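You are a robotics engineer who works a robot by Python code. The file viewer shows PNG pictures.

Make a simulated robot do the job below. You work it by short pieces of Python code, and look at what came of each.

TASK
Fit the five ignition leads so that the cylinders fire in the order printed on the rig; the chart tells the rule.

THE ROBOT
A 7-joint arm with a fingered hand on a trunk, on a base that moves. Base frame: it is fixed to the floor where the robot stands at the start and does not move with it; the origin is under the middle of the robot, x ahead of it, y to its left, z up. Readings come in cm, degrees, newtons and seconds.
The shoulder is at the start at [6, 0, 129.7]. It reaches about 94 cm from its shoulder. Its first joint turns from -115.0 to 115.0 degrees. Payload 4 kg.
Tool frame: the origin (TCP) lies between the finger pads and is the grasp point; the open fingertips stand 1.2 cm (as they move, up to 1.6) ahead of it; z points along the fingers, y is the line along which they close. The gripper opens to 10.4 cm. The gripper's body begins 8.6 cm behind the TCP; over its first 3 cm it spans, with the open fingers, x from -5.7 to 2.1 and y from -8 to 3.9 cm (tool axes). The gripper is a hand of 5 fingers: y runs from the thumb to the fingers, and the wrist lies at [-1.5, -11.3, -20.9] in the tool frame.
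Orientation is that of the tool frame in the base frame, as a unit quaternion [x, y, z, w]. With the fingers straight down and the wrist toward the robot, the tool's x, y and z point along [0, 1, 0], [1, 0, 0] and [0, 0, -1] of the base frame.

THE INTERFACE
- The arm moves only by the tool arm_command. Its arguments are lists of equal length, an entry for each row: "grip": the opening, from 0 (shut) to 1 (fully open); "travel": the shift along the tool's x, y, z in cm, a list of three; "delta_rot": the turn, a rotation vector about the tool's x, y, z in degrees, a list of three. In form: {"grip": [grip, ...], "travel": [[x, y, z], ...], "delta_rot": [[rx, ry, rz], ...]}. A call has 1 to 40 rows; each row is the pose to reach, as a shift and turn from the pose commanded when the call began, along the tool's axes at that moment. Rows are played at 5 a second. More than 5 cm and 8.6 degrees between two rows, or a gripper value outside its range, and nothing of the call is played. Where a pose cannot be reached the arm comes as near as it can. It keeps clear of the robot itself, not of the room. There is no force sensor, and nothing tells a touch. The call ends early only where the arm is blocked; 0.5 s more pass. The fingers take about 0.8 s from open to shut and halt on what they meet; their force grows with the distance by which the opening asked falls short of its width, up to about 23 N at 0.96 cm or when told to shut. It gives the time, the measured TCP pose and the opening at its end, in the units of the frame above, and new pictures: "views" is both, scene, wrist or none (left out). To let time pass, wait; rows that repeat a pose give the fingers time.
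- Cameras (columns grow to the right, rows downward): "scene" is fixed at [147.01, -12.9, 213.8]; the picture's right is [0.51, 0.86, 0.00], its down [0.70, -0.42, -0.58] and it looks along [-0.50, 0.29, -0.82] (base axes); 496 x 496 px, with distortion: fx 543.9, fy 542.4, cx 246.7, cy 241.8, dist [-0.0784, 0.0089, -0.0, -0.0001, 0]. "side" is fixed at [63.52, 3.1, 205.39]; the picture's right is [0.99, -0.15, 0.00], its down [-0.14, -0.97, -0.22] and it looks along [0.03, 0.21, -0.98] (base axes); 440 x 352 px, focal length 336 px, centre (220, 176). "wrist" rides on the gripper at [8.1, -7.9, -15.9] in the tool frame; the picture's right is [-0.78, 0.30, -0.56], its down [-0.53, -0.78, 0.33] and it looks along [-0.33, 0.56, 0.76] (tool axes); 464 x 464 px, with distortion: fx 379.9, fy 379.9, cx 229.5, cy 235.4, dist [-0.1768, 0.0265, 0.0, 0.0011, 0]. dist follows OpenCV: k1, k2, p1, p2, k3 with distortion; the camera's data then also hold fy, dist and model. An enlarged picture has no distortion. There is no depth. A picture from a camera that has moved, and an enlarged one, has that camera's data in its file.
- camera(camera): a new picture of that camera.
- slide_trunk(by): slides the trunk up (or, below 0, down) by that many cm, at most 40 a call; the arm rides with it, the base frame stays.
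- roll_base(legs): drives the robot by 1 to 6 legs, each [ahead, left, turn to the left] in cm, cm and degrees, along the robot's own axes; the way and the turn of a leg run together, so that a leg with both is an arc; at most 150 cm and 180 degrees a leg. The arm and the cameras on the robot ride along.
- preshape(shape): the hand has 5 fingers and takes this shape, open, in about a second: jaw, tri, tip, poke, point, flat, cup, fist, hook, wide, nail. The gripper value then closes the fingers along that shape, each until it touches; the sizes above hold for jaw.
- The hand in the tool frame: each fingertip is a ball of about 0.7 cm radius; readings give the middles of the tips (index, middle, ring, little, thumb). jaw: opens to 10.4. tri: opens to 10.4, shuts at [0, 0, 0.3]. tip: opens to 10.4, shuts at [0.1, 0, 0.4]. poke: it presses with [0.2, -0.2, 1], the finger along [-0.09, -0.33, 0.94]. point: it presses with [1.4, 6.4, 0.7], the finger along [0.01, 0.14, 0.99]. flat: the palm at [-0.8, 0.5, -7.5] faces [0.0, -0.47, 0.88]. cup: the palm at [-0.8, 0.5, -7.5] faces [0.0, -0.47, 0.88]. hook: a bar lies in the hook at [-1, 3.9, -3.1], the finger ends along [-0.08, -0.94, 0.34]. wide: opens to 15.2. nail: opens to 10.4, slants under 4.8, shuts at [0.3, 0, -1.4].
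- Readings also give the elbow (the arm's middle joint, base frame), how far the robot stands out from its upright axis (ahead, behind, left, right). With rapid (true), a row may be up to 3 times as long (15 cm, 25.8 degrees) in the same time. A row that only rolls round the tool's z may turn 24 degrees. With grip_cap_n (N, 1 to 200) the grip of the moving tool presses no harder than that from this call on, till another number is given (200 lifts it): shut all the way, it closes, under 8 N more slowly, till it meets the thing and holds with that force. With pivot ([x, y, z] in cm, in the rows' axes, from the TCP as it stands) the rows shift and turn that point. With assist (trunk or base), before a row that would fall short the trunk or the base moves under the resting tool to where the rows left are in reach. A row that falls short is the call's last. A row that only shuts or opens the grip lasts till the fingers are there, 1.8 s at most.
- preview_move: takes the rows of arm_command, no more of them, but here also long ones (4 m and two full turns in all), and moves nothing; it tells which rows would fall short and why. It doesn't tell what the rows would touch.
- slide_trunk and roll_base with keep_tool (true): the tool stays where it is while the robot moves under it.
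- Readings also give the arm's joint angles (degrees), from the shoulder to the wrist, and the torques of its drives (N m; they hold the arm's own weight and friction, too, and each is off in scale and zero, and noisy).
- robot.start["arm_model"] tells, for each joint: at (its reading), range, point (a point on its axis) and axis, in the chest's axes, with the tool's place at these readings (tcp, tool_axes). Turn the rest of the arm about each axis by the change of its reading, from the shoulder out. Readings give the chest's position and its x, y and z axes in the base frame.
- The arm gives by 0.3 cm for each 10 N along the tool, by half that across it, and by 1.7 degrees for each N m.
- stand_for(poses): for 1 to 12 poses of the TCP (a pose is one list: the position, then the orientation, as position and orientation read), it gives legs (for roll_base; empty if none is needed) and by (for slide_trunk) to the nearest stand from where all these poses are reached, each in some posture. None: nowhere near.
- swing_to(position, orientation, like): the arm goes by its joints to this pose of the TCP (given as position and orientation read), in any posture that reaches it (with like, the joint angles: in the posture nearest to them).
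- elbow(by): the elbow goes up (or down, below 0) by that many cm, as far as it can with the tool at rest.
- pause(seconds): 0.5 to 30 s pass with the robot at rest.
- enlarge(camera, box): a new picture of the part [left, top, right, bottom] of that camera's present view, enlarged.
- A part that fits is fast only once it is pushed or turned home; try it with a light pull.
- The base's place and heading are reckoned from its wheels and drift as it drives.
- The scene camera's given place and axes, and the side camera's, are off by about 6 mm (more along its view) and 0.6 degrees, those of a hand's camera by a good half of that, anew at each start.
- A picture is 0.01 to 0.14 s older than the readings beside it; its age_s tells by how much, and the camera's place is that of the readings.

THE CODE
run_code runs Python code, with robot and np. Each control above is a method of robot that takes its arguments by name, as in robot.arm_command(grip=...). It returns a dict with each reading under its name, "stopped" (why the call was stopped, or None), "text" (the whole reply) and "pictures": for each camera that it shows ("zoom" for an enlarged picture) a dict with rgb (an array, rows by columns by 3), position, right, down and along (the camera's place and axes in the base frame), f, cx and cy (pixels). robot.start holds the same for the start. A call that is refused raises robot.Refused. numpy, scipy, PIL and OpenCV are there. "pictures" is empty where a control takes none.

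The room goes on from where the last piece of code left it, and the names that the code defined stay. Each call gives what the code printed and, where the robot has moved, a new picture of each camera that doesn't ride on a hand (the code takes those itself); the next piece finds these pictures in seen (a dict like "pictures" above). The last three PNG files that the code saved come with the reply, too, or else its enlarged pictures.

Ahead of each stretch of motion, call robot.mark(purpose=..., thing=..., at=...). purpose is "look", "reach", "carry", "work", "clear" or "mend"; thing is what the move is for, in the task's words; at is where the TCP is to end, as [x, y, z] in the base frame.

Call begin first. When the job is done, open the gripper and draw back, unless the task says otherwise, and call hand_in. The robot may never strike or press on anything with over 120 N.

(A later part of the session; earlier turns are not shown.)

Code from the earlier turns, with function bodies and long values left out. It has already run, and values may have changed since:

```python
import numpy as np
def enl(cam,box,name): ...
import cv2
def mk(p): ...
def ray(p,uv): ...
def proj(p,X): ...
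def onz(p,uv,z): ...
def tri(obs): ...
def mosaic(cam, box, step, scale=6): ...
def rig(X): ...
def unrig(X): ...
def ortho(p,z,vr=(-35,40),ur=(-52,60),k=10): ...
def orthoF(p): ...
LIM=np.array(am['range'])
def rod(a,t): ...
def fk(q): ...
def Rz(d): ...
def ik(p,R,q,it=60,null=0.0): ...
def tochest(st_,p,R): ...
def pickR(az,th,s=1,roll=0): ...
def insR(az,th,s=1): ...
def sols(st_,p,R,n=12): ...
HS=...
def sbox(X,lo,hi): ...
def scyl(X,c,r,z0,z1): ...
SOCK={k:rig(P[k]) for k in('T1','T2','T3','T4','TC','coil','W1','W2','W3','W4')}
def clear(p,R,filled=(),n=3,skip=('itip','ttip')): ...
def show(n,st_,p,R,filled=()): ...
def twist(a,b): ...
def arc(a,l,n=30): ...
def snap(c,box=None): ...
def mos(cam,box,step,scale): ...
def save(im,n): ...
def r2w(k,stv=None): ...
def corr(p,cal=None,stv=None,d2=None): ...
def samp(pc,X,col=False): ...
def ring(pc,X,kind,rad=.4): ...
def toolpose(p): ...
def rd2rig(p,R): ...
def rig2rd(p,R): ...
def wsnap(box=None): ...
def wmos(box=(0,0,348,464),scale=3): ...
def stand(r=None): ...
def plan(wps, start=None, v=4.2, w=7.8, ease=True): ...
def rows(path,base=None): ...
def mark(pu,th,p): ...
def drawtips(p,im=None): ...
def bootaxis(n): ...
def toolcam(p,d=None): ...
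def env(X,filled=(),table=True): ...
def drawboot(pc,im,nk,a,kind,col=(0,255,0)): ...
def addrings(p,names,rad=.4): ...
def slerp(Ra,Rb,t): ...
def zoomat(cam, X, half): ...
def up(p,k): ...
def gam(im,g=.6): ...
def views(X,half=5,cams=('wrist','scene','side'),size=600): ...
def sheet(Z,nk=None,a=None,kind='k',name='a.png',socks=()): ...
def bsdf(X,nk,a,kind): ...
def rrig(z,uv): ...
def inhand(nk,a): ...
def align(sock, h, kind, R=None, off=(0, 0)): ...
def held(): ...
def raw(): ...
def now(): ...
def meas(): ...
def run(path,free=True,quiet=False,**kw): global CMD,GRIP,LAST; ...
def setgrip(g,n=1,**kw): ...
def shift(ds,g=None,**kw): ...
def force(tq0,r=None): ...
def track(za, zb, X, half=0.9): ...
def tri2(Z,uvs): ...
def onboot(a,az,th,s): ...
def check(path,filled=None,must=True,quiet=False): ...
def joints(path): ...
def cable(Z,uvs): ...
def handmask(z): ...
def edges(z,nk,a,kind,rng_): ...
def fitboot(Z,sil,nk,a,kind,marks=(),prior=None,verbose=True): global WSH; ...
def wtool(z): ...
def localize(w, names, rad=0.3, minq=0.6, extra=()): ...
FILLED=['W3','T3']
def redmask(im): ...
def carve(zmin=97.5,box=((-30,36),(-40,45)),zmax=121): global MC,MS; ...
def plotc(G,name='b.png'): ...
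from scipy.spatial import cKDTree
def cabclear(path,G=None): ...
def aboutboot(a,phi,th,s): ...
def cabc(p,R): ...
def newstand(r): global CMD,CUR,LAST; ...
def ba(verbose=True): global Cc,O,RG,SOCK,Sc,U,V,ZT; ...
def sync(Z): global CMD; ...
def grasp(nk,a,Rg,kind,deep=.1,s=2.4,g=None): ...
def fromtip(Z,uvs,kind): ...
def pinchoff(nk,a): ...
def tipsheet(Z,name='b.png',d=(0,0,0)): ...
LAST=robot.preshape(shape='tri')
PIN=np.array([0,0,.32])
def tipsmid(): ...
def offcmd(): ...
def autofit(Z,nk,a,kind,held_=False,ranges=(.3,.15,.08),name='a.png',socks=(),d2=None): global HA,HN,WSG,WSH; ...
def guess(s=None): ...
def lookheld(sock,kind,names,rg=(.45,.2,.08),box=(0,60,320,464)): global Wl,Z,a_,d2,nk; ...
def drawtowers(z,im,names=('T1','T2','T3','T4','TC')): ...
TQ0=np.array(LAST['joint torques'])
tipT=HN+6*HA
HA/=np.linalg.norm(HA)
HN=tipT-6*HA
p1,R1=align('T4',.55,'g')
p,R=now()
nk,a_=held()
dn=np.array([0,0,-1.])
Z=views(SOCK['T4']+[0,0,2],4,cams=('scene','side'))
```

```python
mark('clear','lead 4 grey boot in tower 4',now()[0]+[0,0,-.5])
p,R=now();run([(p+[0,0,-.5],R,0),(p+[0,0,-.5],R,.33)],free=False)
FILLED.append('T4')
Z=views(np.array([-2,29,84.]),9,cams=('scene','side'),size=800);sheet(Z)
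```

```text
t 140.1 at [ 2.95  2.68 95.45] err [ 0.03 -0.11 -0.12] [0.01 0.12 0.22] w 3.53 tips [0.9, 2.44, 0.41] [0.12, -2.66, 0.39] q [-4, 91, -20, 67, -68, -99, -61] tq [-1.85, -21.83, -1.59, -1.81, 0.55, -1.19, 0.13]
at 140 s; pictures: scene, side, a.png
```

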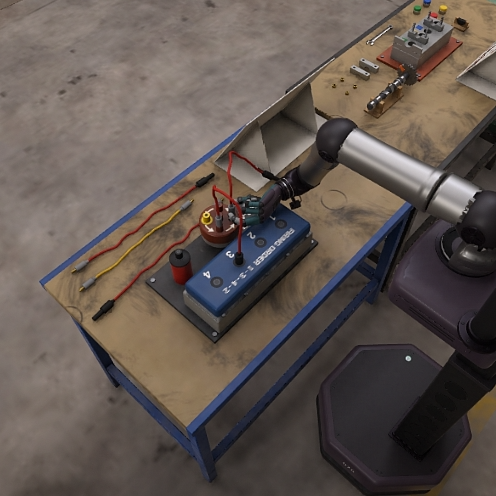

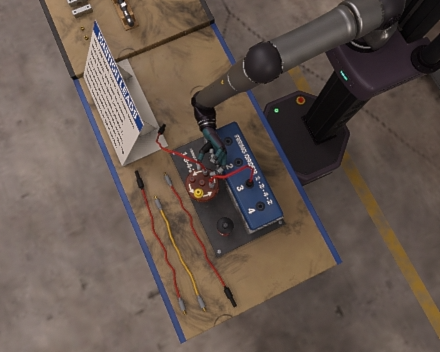

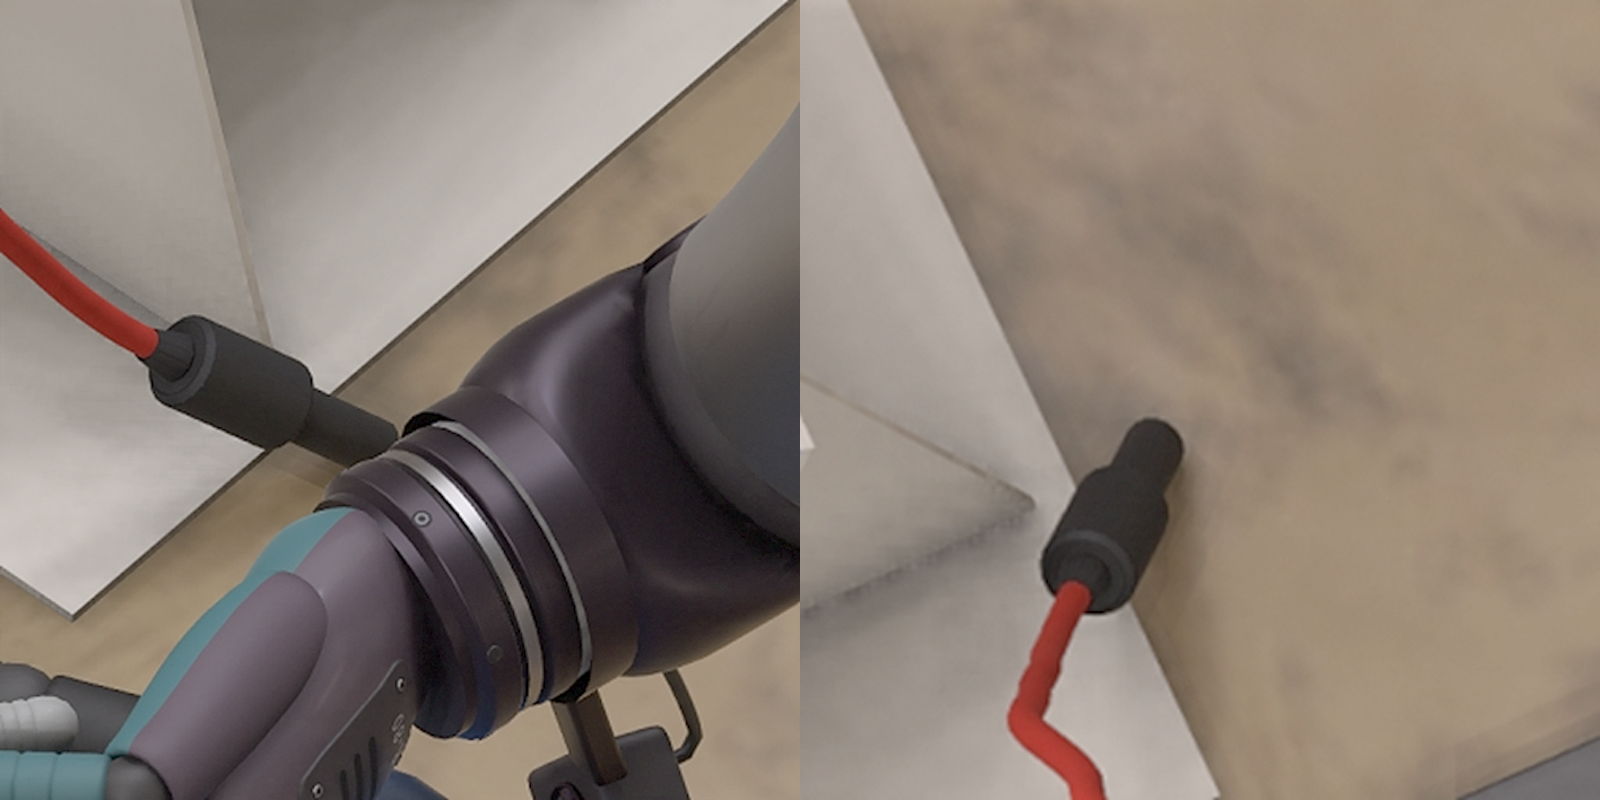

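```python
nk,e=tri2(Z,{'scene':(147,342),'side':(275,590)});tp,e2=tri2(Z,{'scene':(385,448),'side':(355,445)})
print(nk,e,tp,e2,np.linalg.norm(tp-nk))
a=(tp-nk)/np.linalg.norm(tp-nk)
nk,a=autofit(Z,nk,a,'k',name='b.png')
CAB=carve(zmin=86);print(len(CAB))
import matplotlib
matplotlib.use('Agg');import matplotlib.pyplot as plt
fig,ax=plt.subplots(1,3,figsize=(18,6))
for x,(i,j) in zip(ax,[(1,0),(1,2),(0,2)]):x.scatter(CAB[:,i],CAB[:,j],c=CAB[:,3-i-j],s=4);x.set_aspect('equal');x.grid();x.set_xlabel('vuz'[i]);x.set_ylabel('vuz'[j])
plt.tight_layout();plt.savefig('c.png');plt.close()
print({k:np.round(v,1).tolist() for k,v in HS.items()})
print(stand())
```

```text
[-6.34531533 25.2602954  85.75565314] [0.05, 0.05] [-3.29447551 30.11501885 80.29344881] [0.09, 0.09] 7.919068095270327
{'scene': (53, 0.08), 'side': (53, 0.14)} neck [-6.39 25.23 85.64] tip [-3.33 29.96 80.47] axis [ 0.4    0.619 -0.676] wshift [0. 0. 0.]
1050
Traceback (most recent call last):
  File "code79", line 6, in <module>
    import matplotlib
ModuleNotFoundError: No module named 'matplotlib'
at 140 s; pictures: b.png
```

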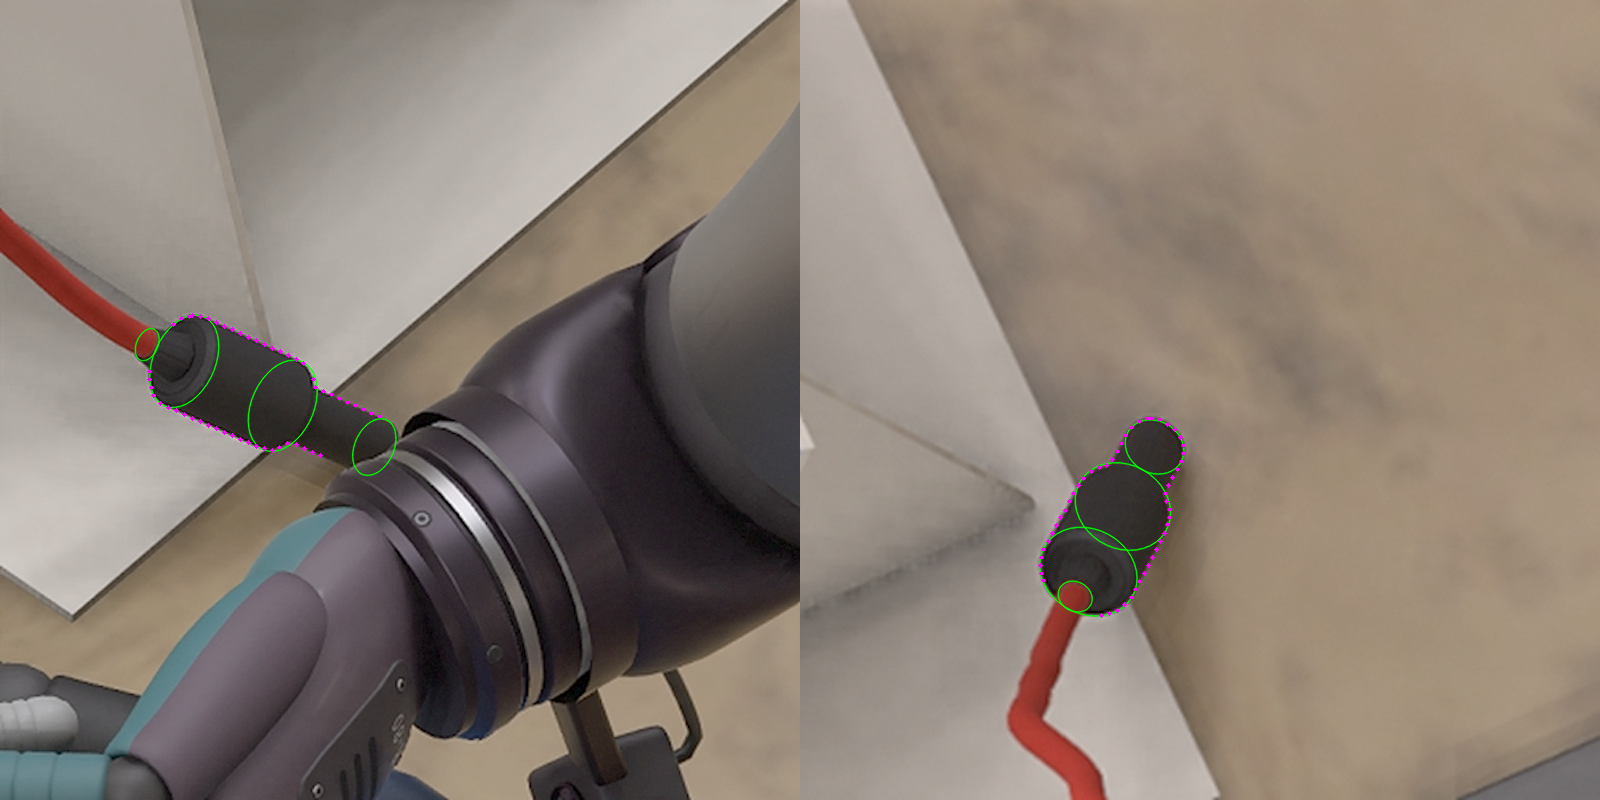

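```python
def plot3(G,name='c.png',extra=(),box=((-30,36),(-45,45),(78,125)),k=8):
    ims=[]
    for (i,j) in [(1,0),(1,2),(0,2)]:
        W=int((box[i][1]-box[i][0])*k);H=int(66*k);im=np.full((H,W,3),255,np.uint8)
        f=lambda X:(int((X[i]-box[i][0])*k),int(H-(X[j]-box[j][0])*k))
        for t in range(-50,130,10):
            X=np.zeros(3);X[i]=t;X[j]=t;x,y=f(X)
            cv2.line(im,(x,0),(x,H),(220,220,220),1);cv2.line(im,(0,y),(W,y),(220,220,220),1)
            cv2.putText(im,f"{'vuz'[i]}{t}",(x+2,H-4),0,.4,(0,0,0));cv2.putText(im,f"{'vuz'[j]}{t}",(2,y-2),0,.4,(0,0,0))
        for X in G:cv2.circle(im,f(X),2,(220,40,40),-1)
        for n,s in SOCK.items():cv2.circle(im,f(s),5,(0,0,255),1)
        for E,c in extra:
            for X in E:cv2.circle(im,f(X),max(2,int(X[3]*k)) if len(X)>3 else 2,c,1)
        ims.append(im)
    save(np.hstack(ims),name)
def handpts(p,R):
    A=np.array(list(HS.values()));return np.c_[p+A[:,:3]@R.T,A[:,3]]
plot3(CAB,extra=[(handpts(*now()),(0,150,0)),([nk+s*a for s in np.arange(0,7.7,.5)],(0,0,0))])
print({k:np.round(v,1).tolist() for k,v in HS.items()})
print(stand())
Zc=views(np.array([-8,28,92.]),17,cams=('scene','side'),size=900);sheet(Zc)
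```

```text
{'itip': [0.8, 1.9, 0.3, 0.7], 'iDIP': [0.9, 2.8, -1.6, 0.9], 'iPIP': [1.1, 3.4, -3.7, 1.0], 'iP': [1.0, 3.2, -5.8, 1.0], 'iM': [1.3, 2.4, -8.0, 1.2], 'ttip': [0.0, -1.9, 0.3, 0.7], 'tIP': [0.3, -3.2, -2.0, 1.0], 'tP': [0.4, -3.8, -4.5, 1.2], 'tM': [0.4, -4.0, -7.0, 1.6], 'tB': [0.0, -4.5, -10.0, 2.3], 'mD': [-0.9, 2.8, -1.6, 0.9], 'mP': [-1.0, 3.5, -4.0, 1.0], 'rD': [-2.7, 0.0, -3.8, 0.9], 'rP': [-3.0, 2.5, -4.0, 1.0], 'lD': [-4.2, -0.1, -4.4, 0.9], 'lP': [-4.7, 1.9, -4.8, 1.0], 'mM': [-0.9, 2.6, -7.8, 1.2], 'rM': [-2.9, 2.4, -8.0, 1.2], 'lM': [-4.7, 1.8, -8.5, 1.2], 'p1': [-3.6, -0.5, -11.0, 2.2], 'p2': [0.0, -0.5, -11.0, 2.2], 'p3': [-3.0, -3.5, -13.0, 2.6], 'p4': [0.0, -3.5, -13.0, 2.6], 'f1': [-1.5, -6.3, -14.3, 3.6], 'f2': [-1.5, -8.8, -17.6, 4.0], 'wr': [-1.5, -11.3, -20.9, 4.8], 'cam': [8.6, -8.6, -16.9, 2.0], 'br': [4.5, -8.0, -16.5, 1.5]}
(np.float64(66.49545302478802), np.float64(15.556729046752757), np.float64(178.87927970715305), np.float64(129.6676472032526))
at 140 s; pictures: c.png, a.png
```

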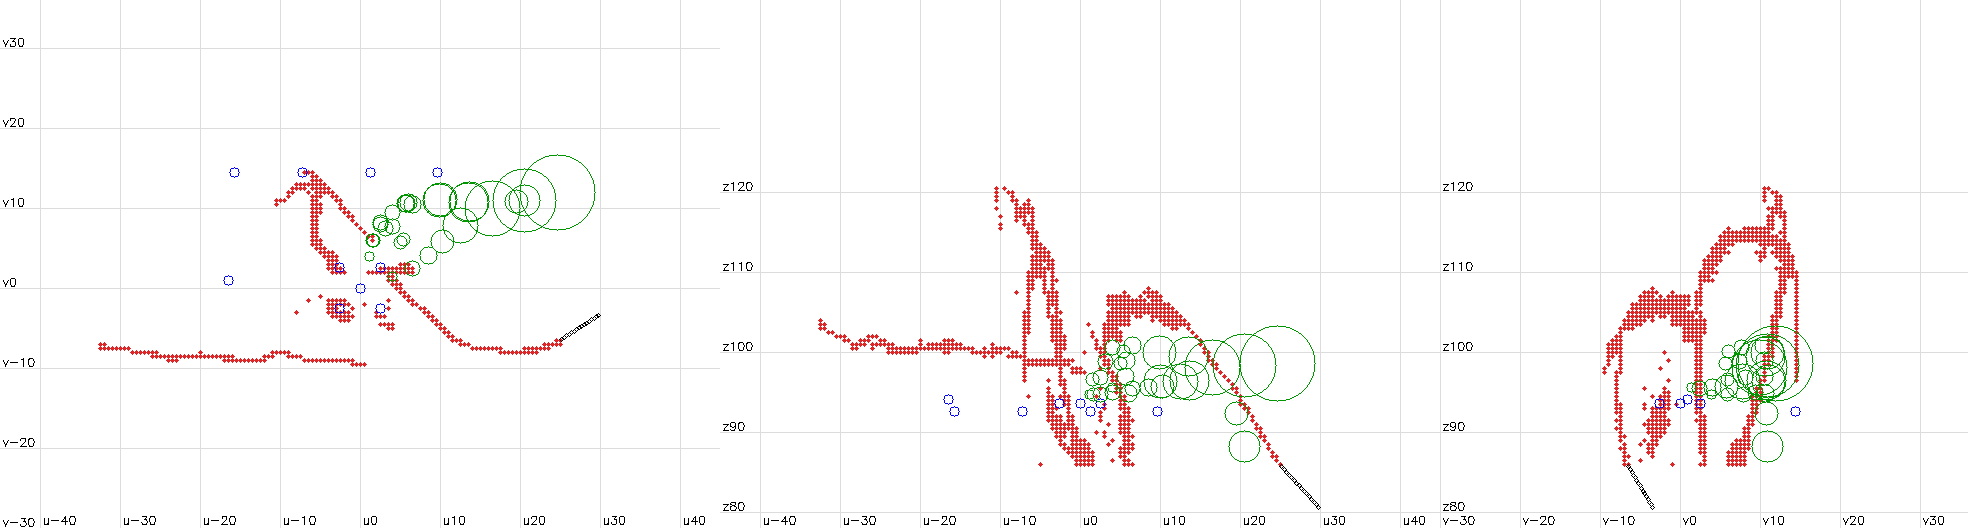

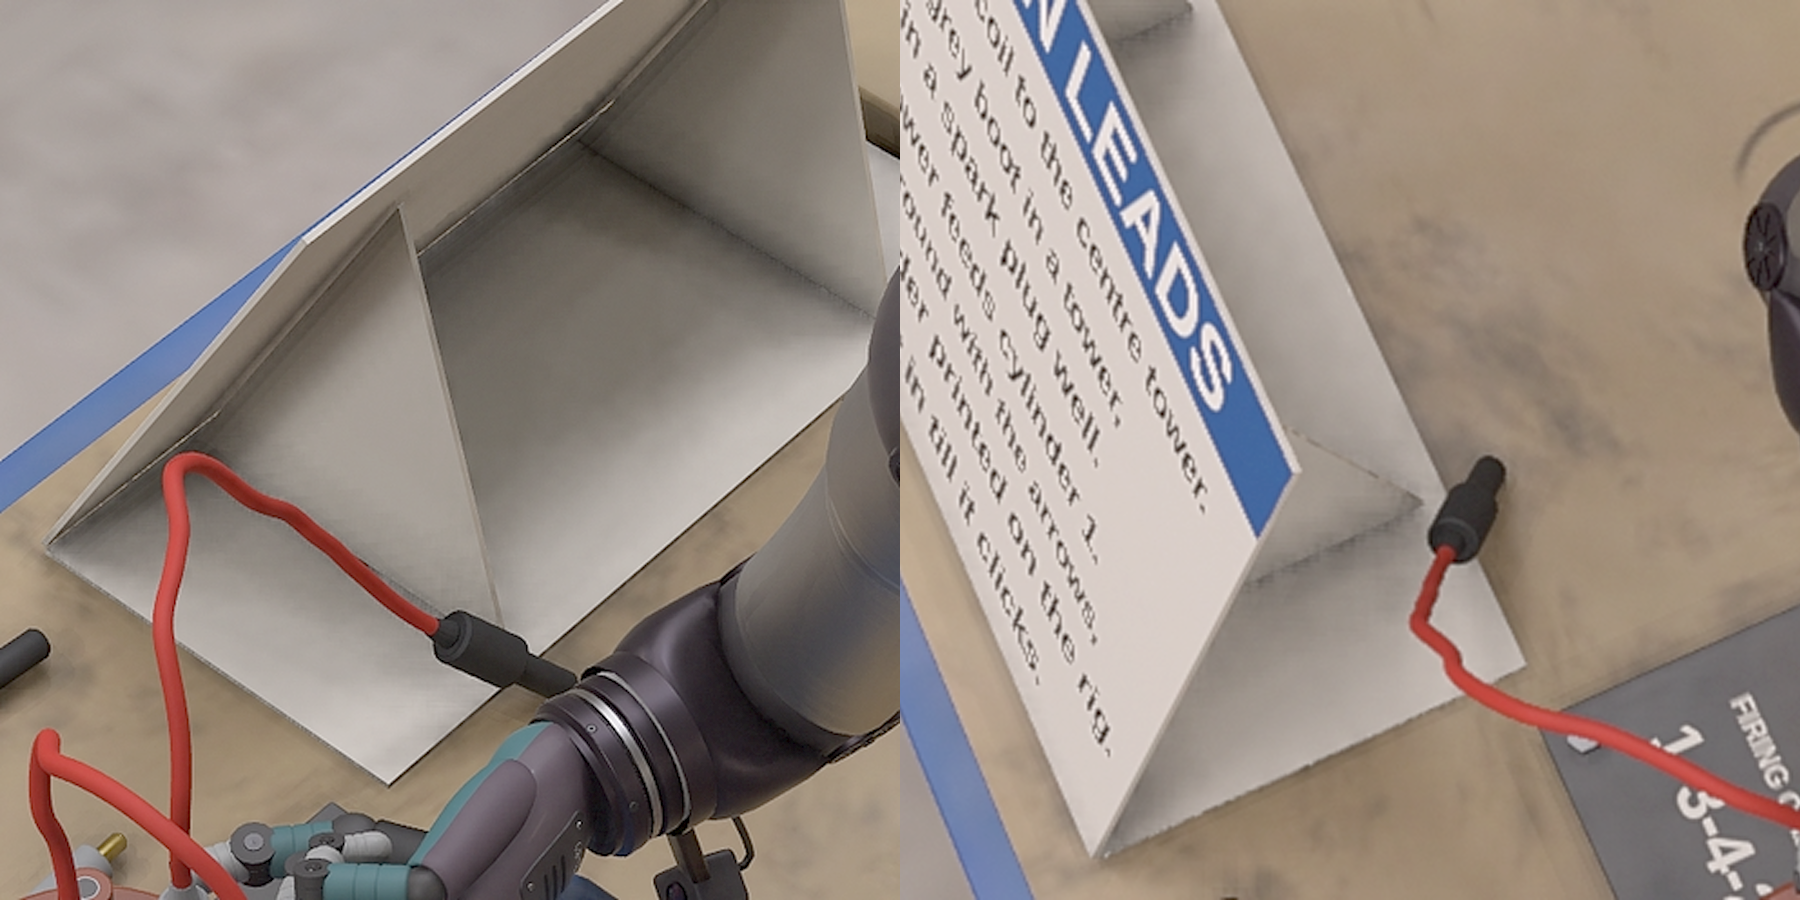

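```python
def onz(z,uv,h):
    c,d=rrig(z,uv);return c+d*(h-c[2])/d[2]
print('foot',onz(Zc['side'],(521,500),80.2),'basecorner',tri2(Zc,{'scene':(388,783),'side':(625,663)}),'top',tri2(Zc,{'scene':(304,240),'side':(398,470)}))
c,d=rrig(Zc['scene'],(400,205));ft=onz(Zc['side'],(521,500),80.2);print('strut top',c+d*(ft[1]-c[1])/d[1])
st_top=c+d*(ft[1]-c[1])/d[1]
def tri_pts(A,B,C,step=.5):
    n=int(max(np.linalg.norm(B-A),np.linalg.norm(C-A))/step)+1
    return np.array([A+(B-A)*i/n+(C-A)*j/n for i in range(n+1) for j in range(n+1-i)])
tp_=tri2(Zc,{'scene':(304,240),'side':(398,470)})[0];u0=tp_[1]
CH=[tri_pts(np.array([ft[0],u,80.2]),np.array([st_top[0],u,st_top[2]]),np.array([-23.7,u,80.2])) for u in (ft[1],u0+42-(ft[1]-u0))]
CH.append(np.array([[-23.7+(tp_[0]+23.7)*t,u,80.2+(tp_[2]-80.2)*t] for t in np.linspace(0,1,60) for u in np.arange(u0,u0+42,.5)]))
CH=np.vstack(CH);CHT=cKDTree(CH)
_env=env
def env(X,filled=(),table=True):
    e=_env(X,filled);e['chart']=CHT.query(X)[0]-.2;return e
pg0=nk+2.5*a
for s_ in(1,-1):
  for th in(5,15,30):
    for phi in range(-90,91,15):
        R=aboutboot(a,phi,th,s_);p=pg0-R@PIN
        c=np.cross(a,dn);Ru=rod(c/np.linalg.norm(c),np.arccos(-a[2]))@R;h=np.degrees(np.arctan2(Ru[1,2],Ru[0,2]))%360
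        cl=clear(p,R,FILLED,2,skip=())
        if cl[0][0]>.2:
            o=sols(stand(),p,R,4);print(s_,th,phi,'h',int(h),cl,[(int(m),q.round().astype(int).tolist()) for m,q in o[:1]])
```

```text
foot [-6.50238873 30.12156202 80.2       ] basecorner (array([-5.39821873, 21.68107851, 80.20530227]), [0.04, 0.04]) top (array([ -9.4206786 ,  21.54254958, 106.49467104]), [0.03, 0.03])
strut top [-12.61433566  30.12156202 100.32100414]
1 5 15 h 222 [(0.7, 'chart', 'tIP'), (2.3, 'table', 'itip')] []
1 5 30 h 207 [(1.4, 'chart', 'ttip'), (1.9, 'table', 'itip')] [(11, [12, 99, -29, 32, 78, 68, 161])]
1 5 45 h 192 [(1.6, 'table', 'itip'), (1.7, 'chart', 'ttip')] [(52, [16, 88, -4, 54, -108, -40, -36])]
1 5 60 h 177 [(1.4, 'table', 'iDIP'), (2.1, 'chart', 'ttip')] [(64, [5, 87, -16, 66, -63, -36, -64])]
1 5 75 h 162 [(0.7, 'table', 'iPIP'), (2.5, 'plate', 'mP')] [(66, [3, 88, -9, 71, -25, -34, -101])]
1 15 30 h 207 [(1.4, 'chart', 'ttip'), (2.1, 'table', 'itip')] [(27, [10, 98, -25, 30, -115, -66, -5])]
1 15 45 h 192 [(1.7, 'chart', 'ttip'), (1.7, 'table', 'itip')] [(31, [41, 103, 63, 53, -57, 37, -140])]
1 15 60 h 177 [(1.5, 'table', 'itip'), (2.1, 'chart', 'ttip')] [(62, [18, 85, 11, 65, -99, -11, -46])]
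1 15 75 h 162 [(1.1, 'table', 'iDIP'), (2.5, 'plate', 'iP')] [(67, [1, 86, -9, 70, -22, -22, -95])]
1 30 30 h 207 [(1.2, 'chart', 'wr'), (2.2, 'table', 'itip')] [(10, [19, 106, 63, 12, -45, 72, -150])]
1 30 45 h 192 [(1.7, 'chart', 'ttip'), (1.9, 'table', 'itip')] [(41, [1, 91, -26, 44, -120, -47, 12])]
1 30 60 h 177 [(1.6, 'table', 'itip'), (2.1, 'chart', 'ttip')] [(55, [-4, 87, -25, 57, -107, -28, 5])]
1 30 75 h 162 [(1.4, 'table', 'itip'), (2.6, 'chart', 'ttip')] [(61, [1, 85, -5, 63, -7, -2, -103])]
1 30 90 h 147 [(1.0, 'table', 'iDIP'), (1.3, 'plate', 'iP')] [(60, [-20, 94, -34, 64, 5, -8, -74])]
-1 5 15 h 222 [(0.9, 'chart', 'mD'), (2.8, 'table', 'ttip')] [(11, [55, 143, 106, 70, 2, -28, -96])]
-1 5 30 h 207 [(1.8, 'chart', 'iDIP'), (2.3, 'cover', 'wr')] [(60, [4, 94, -6, 69, 16, -53, 42])]
-1 15 15 h 222 [(1.0, 'chart', 'mD'), (2.8, 'table', 'ttip')] [(64, [-6, 90, -24, 70, 3, -31, 64])]
-1 15 30 h 207 [(0.9, 'cover', 'wr'), (1.7, 'chart', 'iDIP')] [(63, [2, 91, -4, 70, 28, -47, 27])]
-1 30 15 h 222 [(1.0, 'chart', 'mD'), (2.8, 'table', 'ttip')] [(65, [11, 85, 9, 68, 42, -30, -15])]
-1 30 30 h 207 [(1.0, 'cover', 'f2'), (1.6, 'chart', 'iDIP')] [(64, [-2, 89, -3, 66, 53, -42, -2])]
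at 140 s; pictures: none, as the robot has not moved
```

```python
CABm=CAB[~(((CAB[:,0]<-6)&(CAB[:,1]<2))|((CAB[:,2]<98)&(CAB[:,1]<8))|(CAB[:,2]>116))]
th=8
for h in range(45,181,15):
    R=insR(h,th);p=SOCK['W4']+[0,0,4.45-2.5]-R@PIN;show(h,stand(),p,R,FILLED)
Rg=aboutboot(a,40,th,1);n_=Rg[:,2]-a*(a@Rg[:,2]);n_/=np.linalg.norm(n_);pg=nk+2.5*a-Rg@PIN
print(pg,n_,Rg.round(2))
p,R=now();print(p,R.round(2))
wps=[(p-3*R[:,2]+[0,0,.6],R,.33,2.5),(p-9*R[:,2]+[0,2,3],slerp(R,Rg,.15),.33),(np.array([7.5,21,97]),slerp(R,Rg,.6),.35),(pg-8*n_,Rg,.36),(pg-3.2*n_,Rg,.36,3)]
path=plan(wps);check(path,must=False);cabclear(path,CABm);print(joints(path).round().astype(int))
for p_,R_,g in path:print(p_.round(1),clear(p_,R_,FILLED,2,skip=()))
```

```text
45 [(0.4, 'cover', 'iPIP'), (3.3, 'coilb', 'iM'), (4.7, 'coil', 'iM')] []
60 [(0.4, 'cover', 'iPIP'), (4.7, 'coilb', 'iP'), (5.1, 'head', 'iPIP')] []
75 [(0.4, 'cover', 'iPIP'), (5.1, 'head', 'iPIP'), (5.8, 'coilb', 'iPIP')] []
90 [(0.4, 'cover', 'iPIP'), (5.1, 'head', 'iPIP'), (6.3, 'table', 'cam')] [(3, [-57, 113, 10, 6, -85, 104, 37]), (3, [-60, 114, -49, 6, -25, 101, 35])]
105 [(0.4, 'cover', 'iPIP'), (5.1, 'head', 'iPIP'), (6.3, 'table', 'cam')] [(38, [-74, 101, -35, 45, -43, 76, 49]), (34, [-69, 98, -22, 44, -58, 80, 52])]
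120 [(0.4, 'cover', 'iPIP'), (5.1, 'head', 'iPIP'), (6.3, 'table', 'cam')] [(42, [-70, 91, -15, 64, -79, 71, 67]), (40, [-66, 90, -9, 64, 95, -75, -112])]
135 [(0.4, 'cover', 'iPIP'), (5.1, 'head', 'iPIP'), (6.3, 'table', 'cam')] [(35, [-58, 85, 3, 78, -114, 79, 79]), (29, [-83, 92, -31, 78, 98, -53, -97])]
150 [(0.4, 'cover', 'iPIP'), (5.1, 'head', 'iPIP'), (5.7, 'W3', 'tIP')] [(44, [-68, 85, -13, 89, 58, -70, -83]), (39, [-73, 86, -19, 89, 62, -65, -81])]
165 [(0.4, 'cover', 'iPIP'), (4.7, 'W3', 'tIP'), (5.1, 'head', 'iPIP')] [(38, [-64, 85, -14, 97, 36, -76, -73]), (37, [-61, 84, -12, 97, 35, -78, -75])]
180 [(0.4, 'cover', 'iPIP'), (3.7, 'W3', 'tIP'), (5.1, 'head', 'iPIP')] [(35, [-76, 95, -34, 101, 29, -77, -48]), (30, [-60, 87, -19, 101, 17, -84, -65])]
[-5.14445254 26.77622104 84.15740279] [-0.82109345 -0.08609775 -0.56426299] [[ 0.51  0.41 -0.76]
 [ 0.62 -0.78  0.  ]
 [-0.59 -0.47 -0.65]]
[ 2.91897032  2.79796235 95.57312936] [[ 0.04  0.63 -0.77]
 [ 0.05 -0.78 -0.63]
 [-1.   -0.01 -0.07]]
14 rows; clearance [(1.3, 'cover', 'iM', 0), (2.0, 'cover', 'iM', 1)] | every row is in reach
cable: 1.8ttip 2.8ttip 5.9ttip 9.1itip 10.9itip 13.0itip 14.1ttip 13.4ttip 12.2ttip 10.4ttip 8.0ttip 5.8ttip 4.4ttip 4.0ttip
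[[  -3   90  -21   69  -68 -100  -62    0]
 [  -3   89  -22   73  -70 -102  -65    0]
 [  -3   84  -25   82  -71 -103  -67    0]
 [  -3   81  -28   89  -73 -103  -69    0]
 [  -3   78  -32   91  -74 -100  -66    0]
 [  -3   77  -35   91  -74  -96  -63    0]
 [  -3   77  -38   90  -74  -92  -59    0]
 [  -4   77  -41   88  -75  -87  -55    0]
 [  -4   80  -42   84  -74  -81  -51    0]
 [  -4   83  -43   78  -74  -76  -46    0]
 [  -6   87  -45   72  -74  -69  -40    0]
 [  -4   90  -45   65  -75  -67  -36    0]
 [  -3   92  -45   61  -75  -66  -33    0]
 [  -3   93  -45   59  -75  -65  -32    0]]
[ 3.8  3.5 95.9] [(0.6, 'T4', 'ttip'), (1.3, 'cover', 'iM')]
[ 5.5  5.  96.5] [(2.0, 'cover', 'iM'), (2.4, 'T4', 'ttip')]
[ 8.1  7.3 97.9] [(3.7, 'cover', 'iPIP'), (5.6, 'T4', 'itip')]
[ 9.9 10.3 99.2] [(5.0, 'cover', 'iDIP'), (8.8, 'T4', 'itip')]
[ 9.6 13.4 99. ] [(4.7, 'cover', 'itip'), (9.4, 'head', 'itip')]
[ 9.  16.5 98.4] [(4.0, 'cover', 'itip'), (8.7, 'head', 'itip')]
[ 8.1 19.4 97.6] [(3.8, 'cover', 'itip'), (7.9, 'head', 'itip')]
[ 7.  22.  96.4] [(4.9, 'cover', 'iDIP'), (7.7, 'head', 'itip')]
[ 5.5 24.5 94.1] [(5.9, 'cover', 'mD'), (7.8, 'head', 'iDIP')]
[ 3.8 26.5 91.5] [(6.8, 'cover', 'mP'), (7.8, 'head', 'mD')]
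[ 1.5 27.5 88.8] [(6.4, 'table', 'itip'), (7.3, 'cover', 'rM')]
[-0.6 27.4 87.1] [(4.7, 'table', 'itip'), (6.1, 'chart', 'ttip')]
[-2.  27.2 86.3] [(3.9, 'table', 'itip'), (4.6, 'chart', 'ttip')]
[-2.5 27.1 86. ] [(3.6, 'table', 'itip'), (4.1, 'chart', 'ttip')]
at 140 s; pictures: scene, side
```

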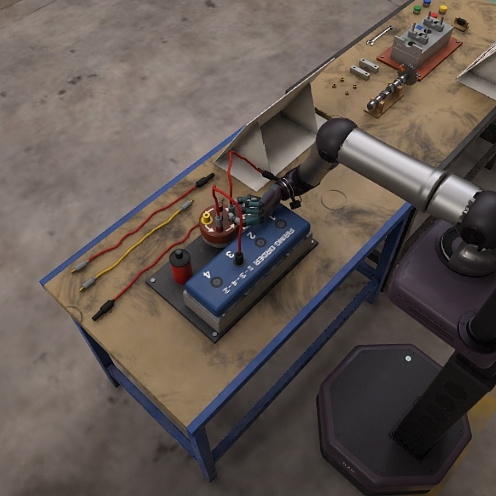

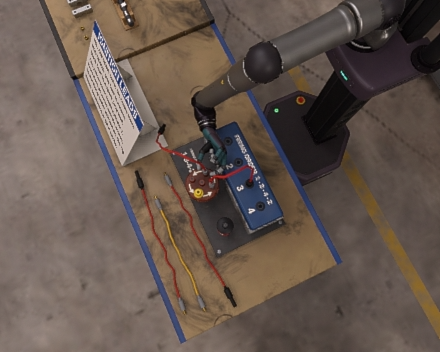

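```python
th=11
Rg=aboutboot(a,38,th,1);n_=Rg[:,2]-a*(a@Rg[:,2]);n_/=np.linalg.norm(n_);pg=nk+2.3*a-Rg@PIN
p,R=now()
wps=[(p-3*R[:,2]+[0,0,.6],R,.33,2.5),(p-8*R[:,2]+[0,2,3],slerp(R,Rg,.15),.33),(np.array([7,21,96.5]),slerp(R,Rg,.6),.35),(pg-7.5*n_,Rg,.36),(pg-3.2*n_,Rg,.36,3)]
path=plan(wps)
def carryD(pg,Rg):
    Re=insR(118,th);pe=SOCK['W4']+[0,0,7.65-2.3+1.5]-Re@PIN
    return [(pg+[2.5,-.5,3],Rg,0,2),(np.array([5,23,96.]),slerp(Rg,insR(185,th),.4),0),(np.array([14,13,106.]),insR(160,th+10),0),(np.array([21,-1,108.]),insR(135,th+5),0),(np.array([20,-11,106.]),insR(122,th),0),(pe+[.5,-.5,2.5],Re,0),(pe,Re,0,2)]
p2=plan(carryD(pg,Rg),start=(pg,Rg))
J=joints(path+[(pg,Rg,0)]+p2)[len(path):];print(J.round().astype(int))
for p_,R_,g in p2:print(p_.round(1),(p_+R_@[-1.5,-11.3,-20.9]).round(0),clear(p_,R_,FILLED,2,skip=()))
print(robot.preview_move(**rows((path+[(pg,Rg,0)]+p2)[:40]))['text'][:400],len(path),len(p2),LIM.tolist())
```

```text
[[  -1   98  -47   45  -80  -65  -20    0]
 [  -2   96  -47   49  -80  -65  -21    0]
 [  -4   93  -46   55  -79  -66  -24    0]
 [  -5   88  -45   64  -77  -68  -30    0]
 [  -6   83  -42   76  -72  -71  -39    0]
 [  -6   78  -40   87  -68  -76  -47    0]
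 [  -6   73  -37   96  -63  -78  -52    0]
 [  -8   69  -35  105  -56  -79  -55    0]
 [  -9   65  -32  113  -49  -79  -57    0]
 [ -11   61  -28  121  -40  -80  -60    0]
 [ -14   59  -23  127  -29  -82  -62    0]
 [ -17   57  -17  132  -15  -84  -65    0]
 [ -24   56   -8  135    5  -84  -70    0]
 [ -31   55    0  136   24  -85  -75    0]
 [ -37   54    7  132   42  -85  -80    0]
 [ -42   56   12  124   57  -85  -87    0]
 [ -46   59   15  113   66  -87  -95    0]
 [ -49   64   16  102   73  -90 -102    0]
 [ -51   69   16   90   76  -91 -108    0]
 [ -51   75   15   79   76  -90 -113    0]
 [ -51   80   15   72   76  -89 -115    0]
 [ -51   81   15   71   76  -88 -114    0]
 [ -51   82   14   70   76  -88 -114    0]]
[-4.6 26.5 85.1] [  5.  34. 106.] [(2.3, 'chart', 'ttip'), (2.7, 'table', 'itip')]
[-3.3 26.3 86.6] [  6.  34. 107.] [(3.8, 'chart', 'ttip'), (4.3, 'table', 'itip')]
[-1.5 25.8 88.7] [  8.  34. 109.] [(6.1, 'chart', 'ttip'), (6.4, 'table', 'itip')]
[ 1.1 24.9 91.7] [ 13.  35. 110.] [(5.9, 'cover', 'mP'), (6.8, 'head', 'iPIP')]
[ 3.8 23.7 94.6] [ 17.  34. 111.] [(5.1, 'cover', 'iPIP'), (7.3, 'head', 'iDIP')]
[ 6.  22.3 97.2] [ 21.  33. 112.] [(5.0, 'cover', 'iDIP'), (8.5, 'head', 'iDIP')]
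[ 7.8 20.8 99.5] [ 25.  31. 113.] [(5.9, 'cover', 'iDIP'), (10.1, 'head', 'itip')]
[  9.4  19.2 101.6] [ 28.  28. 114.] [(7.4, 'cover', 'itip'), (12.0, 'head', 'itip')]
[ 11.   17.2 103.6] [ 31.  25. 115.] [(9.3, 'cover', 'itip'), (14.0, 'T4', 'mD')]
[ 12.5  15.1 105.1] [ 33.  21. 115.] [(10.9, 'cover', 'itip'), (13.7, 'T4', 'itip')]
[ 14.2  12.7 106.1] [ 36.  17. 115.] [(12.0, 'cover', 'itip'), (13.5, 'T4', 'itip')]
[ 16.6   9.4 106.9] [ 39.  10. 115.] [(12.8, 'cover', 'itip'), (13.2, 'W3', 'iPIP')]
[ 18.7   6.  107.5] [ 41.   5. 116.] [(11.5, 'W3', 'iPIP'), (13.4, 'cover', 'itip')]
[ 20.4   2.3 107.9] [ 43.  -1. 115.] [(10.3, 'W3', 'iDIP'), (13.8, 'cover', 'itip')]
[ 21.   -1.7 108. ] [ 43.  -8. 115.] [(9.0, 'W3', 'iDIP'), (13.9, 'cover', 'itip')]
[ 20.8  -5.8 107.4] [ 42. -14. 114.] [(7.6, 'W3', 'itip'), (13.4, 'cover', 'itip')]
[ 20.3  -9.6 106.5] [ 41. -20. 112.] [(7.1, 'W3', 'itip'), (12.4, 'cover', 'itip')]
[ 18.9 -13.1 105.1] [ 39. -25. 111.] [(7.6, 'W3', 'itip'), (11.1, 'cover', 'itip')]
[ 16.3 -15.8 103.4] [ 36. -28. 109.] [(7.9, 'W3', 'ttip'), (9.4, 'cover', 'itip')]
[ 14.8 -16.4 100.9] [ 34. -29. 106.] [(6.8, 'cover', 'itip'), (7.2, 'W3', 'ttip')]
[ 14.7 -16.2  99.8] [ 34. -29. 105.] [(5.8, 'cover', 'itip'), (6.8, 'W3', 'ttip')]
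[ 14.6 -16.   99.4] [ 34. -29. 105.] [(5.4, 'cover', 'itip'), (6.6, 'W3', 'ttip')]
every row is in reach
fingertips at the last pose, as now bent (base frame): [[77.9, 15.7, 98.4], [77.7, 15.9, 100.2], [83.8, 14.2, 102.9], [84.2, 14.0, 104.1], [81.4, 19.3, 99.2]] 13 22 [[-112.0, 112.0], [-18.0, 155.0], [-147.0, 147.0], [2.0, 152.0], [-164.0, 164.0], [-115.0, 115.0], [-172.0, 172.0]]
at 140 s; pictures: scene, side
```

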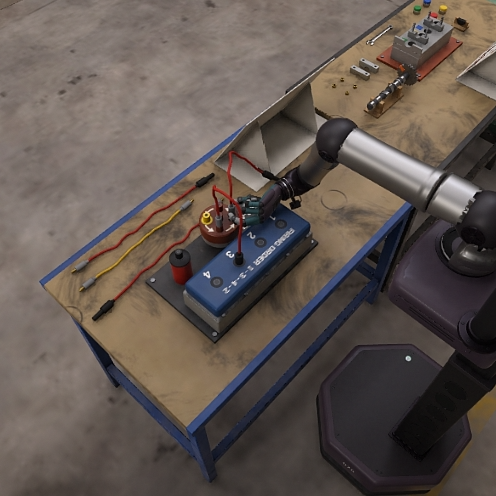

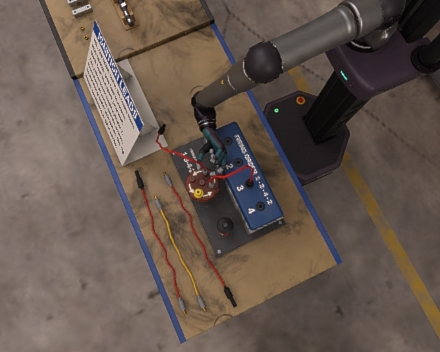

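```python
check(path);mark('reach','black boot of lead 4',pg);run(path)
Z=views(nk+3*a,5);nk,a=autofit(Z,nk,a,'k');tipsheet(Z)
```

```text
13 rows; clearance [(1.3, 'cover', 'iM', 0), (2.2, 'cover', 'iM', 1)] | every row is in reach
t 143.3 at [-2.66 27.03 86.07] err [-0.    0.02 -0.1 ] [-0.03 -0.08  0.09] w 3.7 tips [0.86, 2.61, 0.42] [-0.09, -2.59, 0.33] q [-2, 92, -43, 57, -82, -65, -26] tq [-1.12, -22.86, -3.9, -2.61, 0.49, -0.26, 0.12]
{'wrist': (66, 0.09), 'scene': (20, 0.09), 'side': (51, 0.12)} neck [-6.38 25.22 85.66] tip [-3.34 29.95 80.48] axis [ 0.397  0.619 -0.677] wshift [-0.06  0.01  0.01]
at 143 s; pictures: scene, side, a.png, b.png
```

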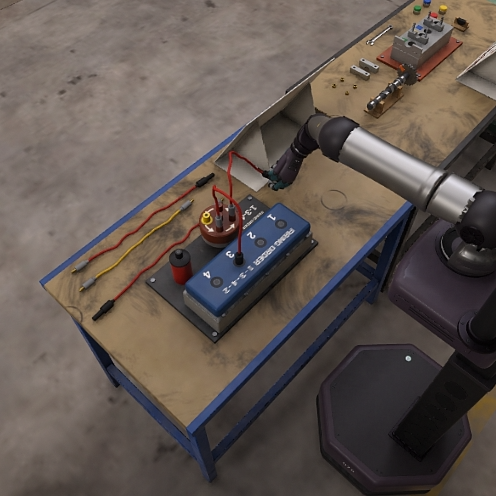

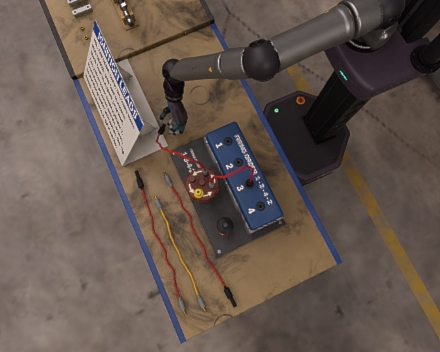

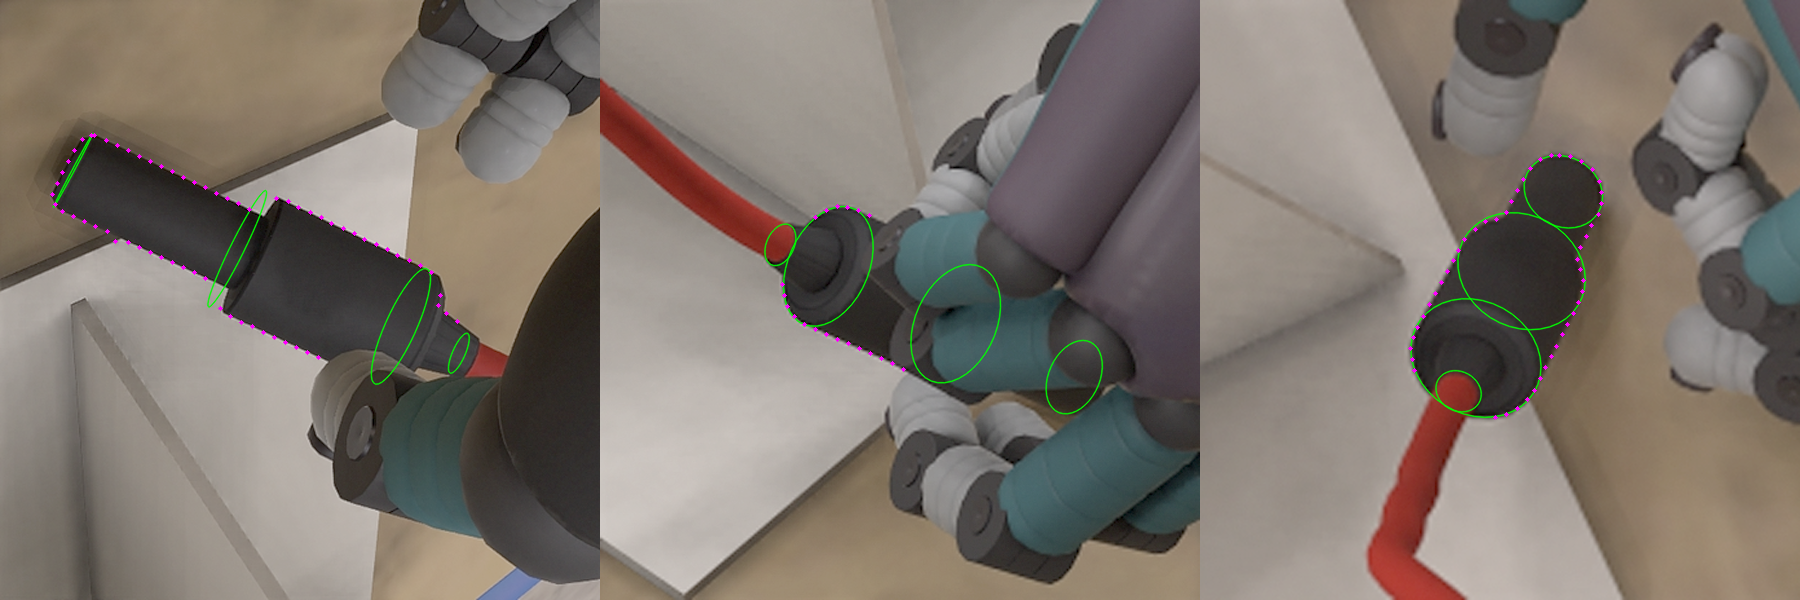

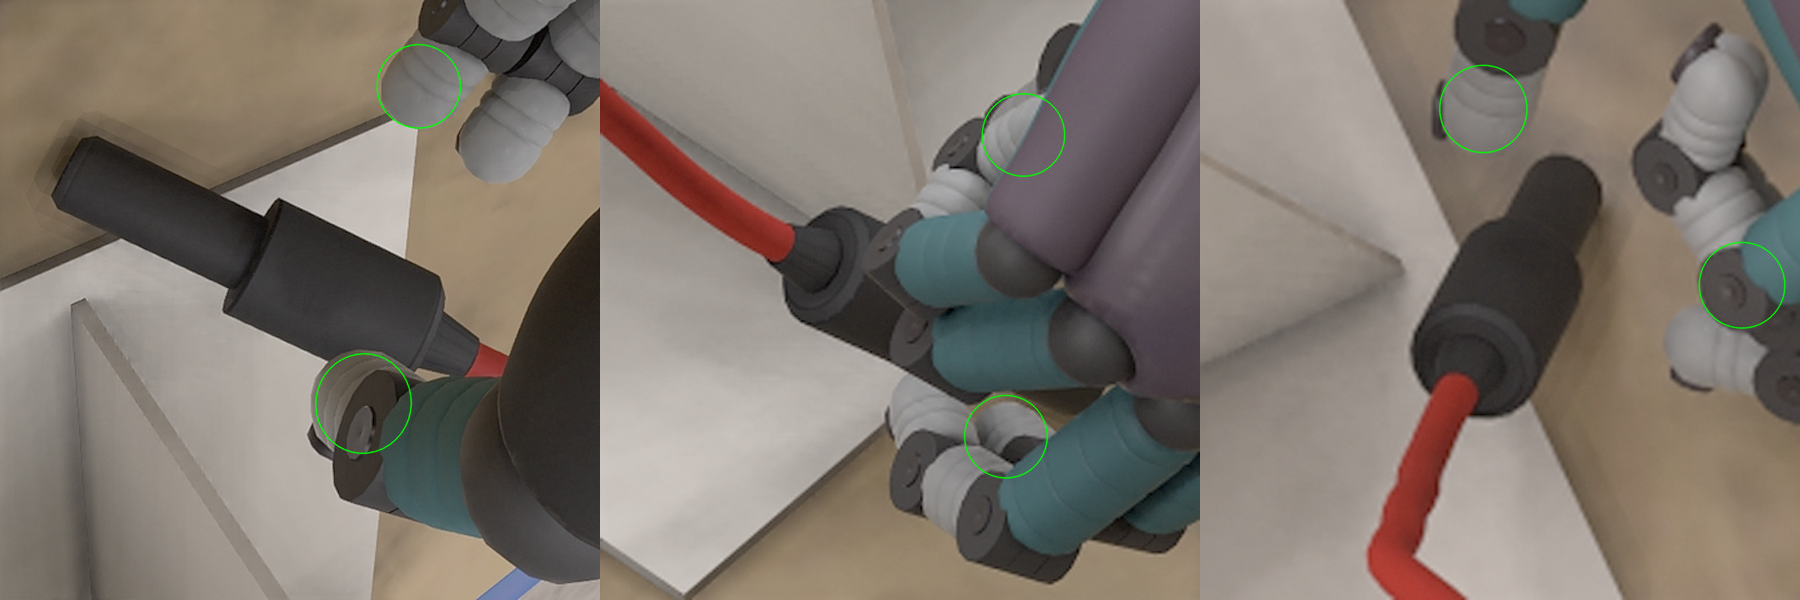

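```python
Rg=aboutboot(a,38,th,1)
nk,a=grasp(nk,a,Rg,'k',deep=.03,s=2.35,g=.34)
print(LAST['fingertips'])
```

```text
5 rows; clearance [(2.3, 'chart', 'tIP', 4), (2.4, 'chart', 'tIP', 3)] | every row is in reach
t 146.5 at [-5.18 26.6  84.26] err [ 0.06 -0.07 -0.01] [ 0.07 -0.03 -0.15] w 1.45 tips [0.84, 1.39, 0.44] [-0.07, -1.51, 0.24] q [0, 96, -44, 46, -83, -63, -20] tq [-1.71, -23.67, -3.27, -2.78, 0.52, -0.4, 0.1]
{'wrist': (61, 0.04), 'side': (20, 0.1)} neck [-5.97 25.21 85.81] tip [-3.65 30.03 80.34] axis [ 0.304  0.631 -0.714] wshift [-0.05  0.03  0.02]
pinch s 2.22 off [ 0.07  0.08 -0.22] axis in tool [ 0.958 -0.033  0.286] tipline -0.02
[[0.84, 1.39, 0.44], [-1.01, 1.26, 0.4], [-2.52, -0.69, -6.24], [-3.62, -0.83, -6.76], [-0.07, -1.51, 0.24]]
at 146 s; pictures: scene, side, a.png
```

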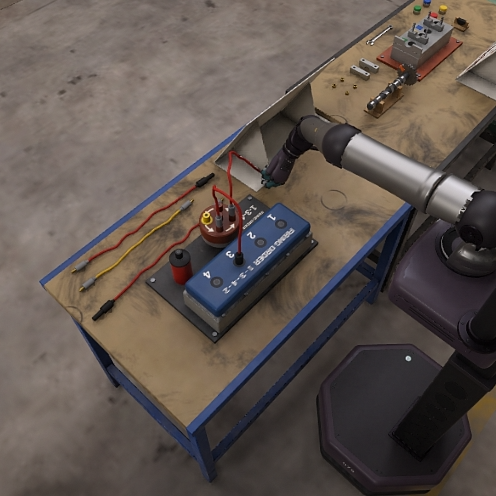

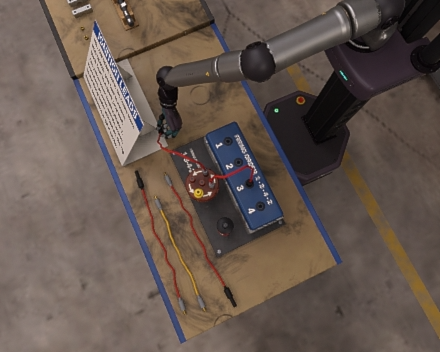

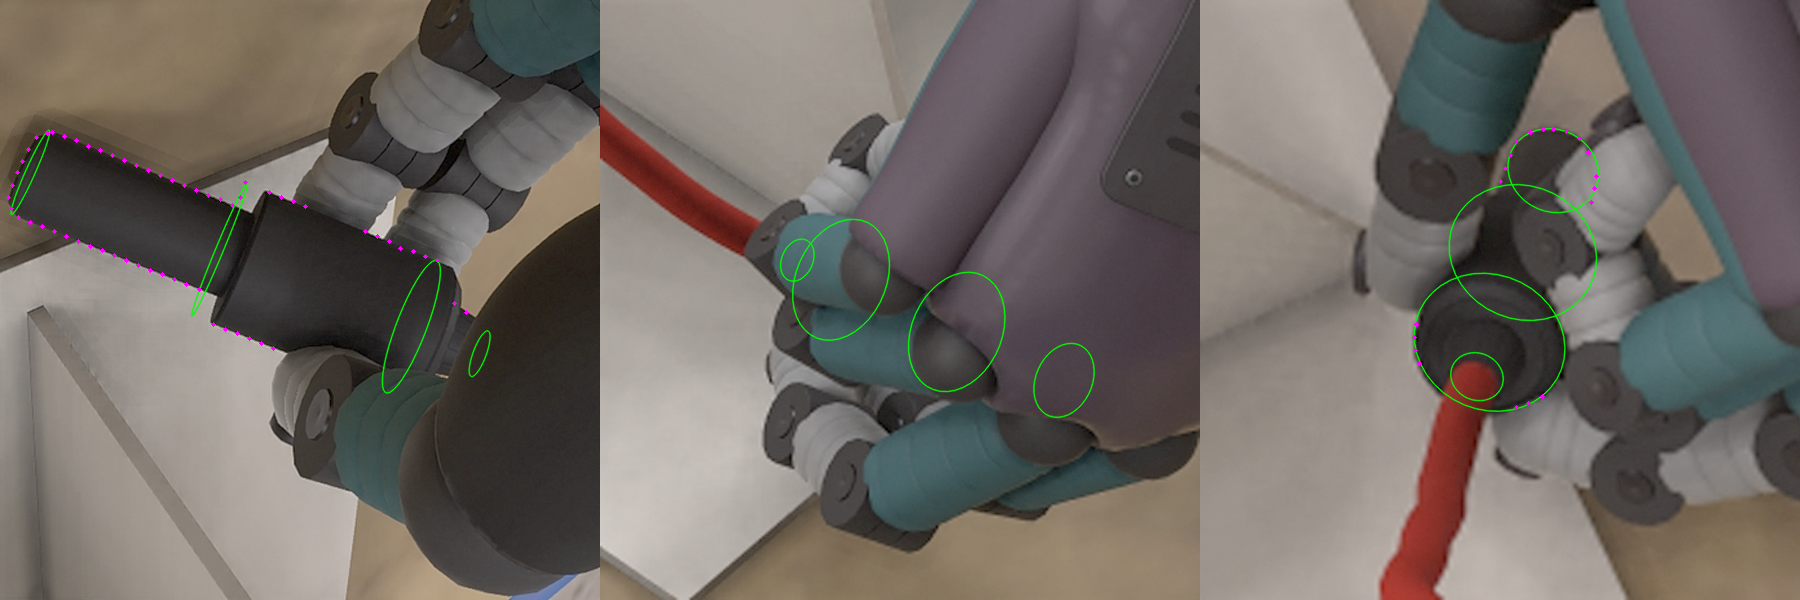

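```python
p,R=now();th=16
pe,Re=align('W4',1.5,'k',insR(118,th))
wps=[(p+[2.5,-.5,3],R,0,2),(np.array([5,23,96.]),slerp(R,insR(185,th),.4),0),(np.array([14,13,106.]),insR(160,th+6),0)]
path=plan(wps);check(path);mark('carry','black boot of lead 4',pe);run(path)
nk,a=guess();Z=views(nk+3*a,5);nk,a=autofit(Z,nk,a,'k',True);print(LAST['fingertips'])
```

```text
13 rows; clearance [(3.0, 'chart', 'tIP', 0), (4.5, 'chart', 'tIP', 1)] | every row is in reach
t 149.7 at [ 14.03  12.93 105.94] err [ 0.03 -0.07 -0.06] [0.17 0.17 0.03] w 1.35 tips [0.86, 1.43, 0.39] [0.03, -1.54, 0.18] q [-15, 57, -16, 131, -18, -83, -65] tq [-1.85, -15.22, -1.47, 0.75, 0.17, -1.38, 0.08]
{'wrist': (62, 0.06), 'side': (22, 0.14)} neck [ 13.85  12.86 108.1 ] tip [ 14.22  13.04 100.46] axis [ 0.048  0.024 -0.999] wshift [ 0.   -0.02 -0.02]
pinch s 2.23 off [ 0.07  0.08 -0.19] axis in tool [ 0.941 -0.037  0.336] tipline -0.046
[[0.86, 1.43, 0.39], [-1.01, 1.26, 0.4], [-2.44, -0.5, -6.56], [-3.7, -0.6, -7.13], [0.03, -1.54, 0.18]]
at 150 s; pictures: scene, side, a.png
```

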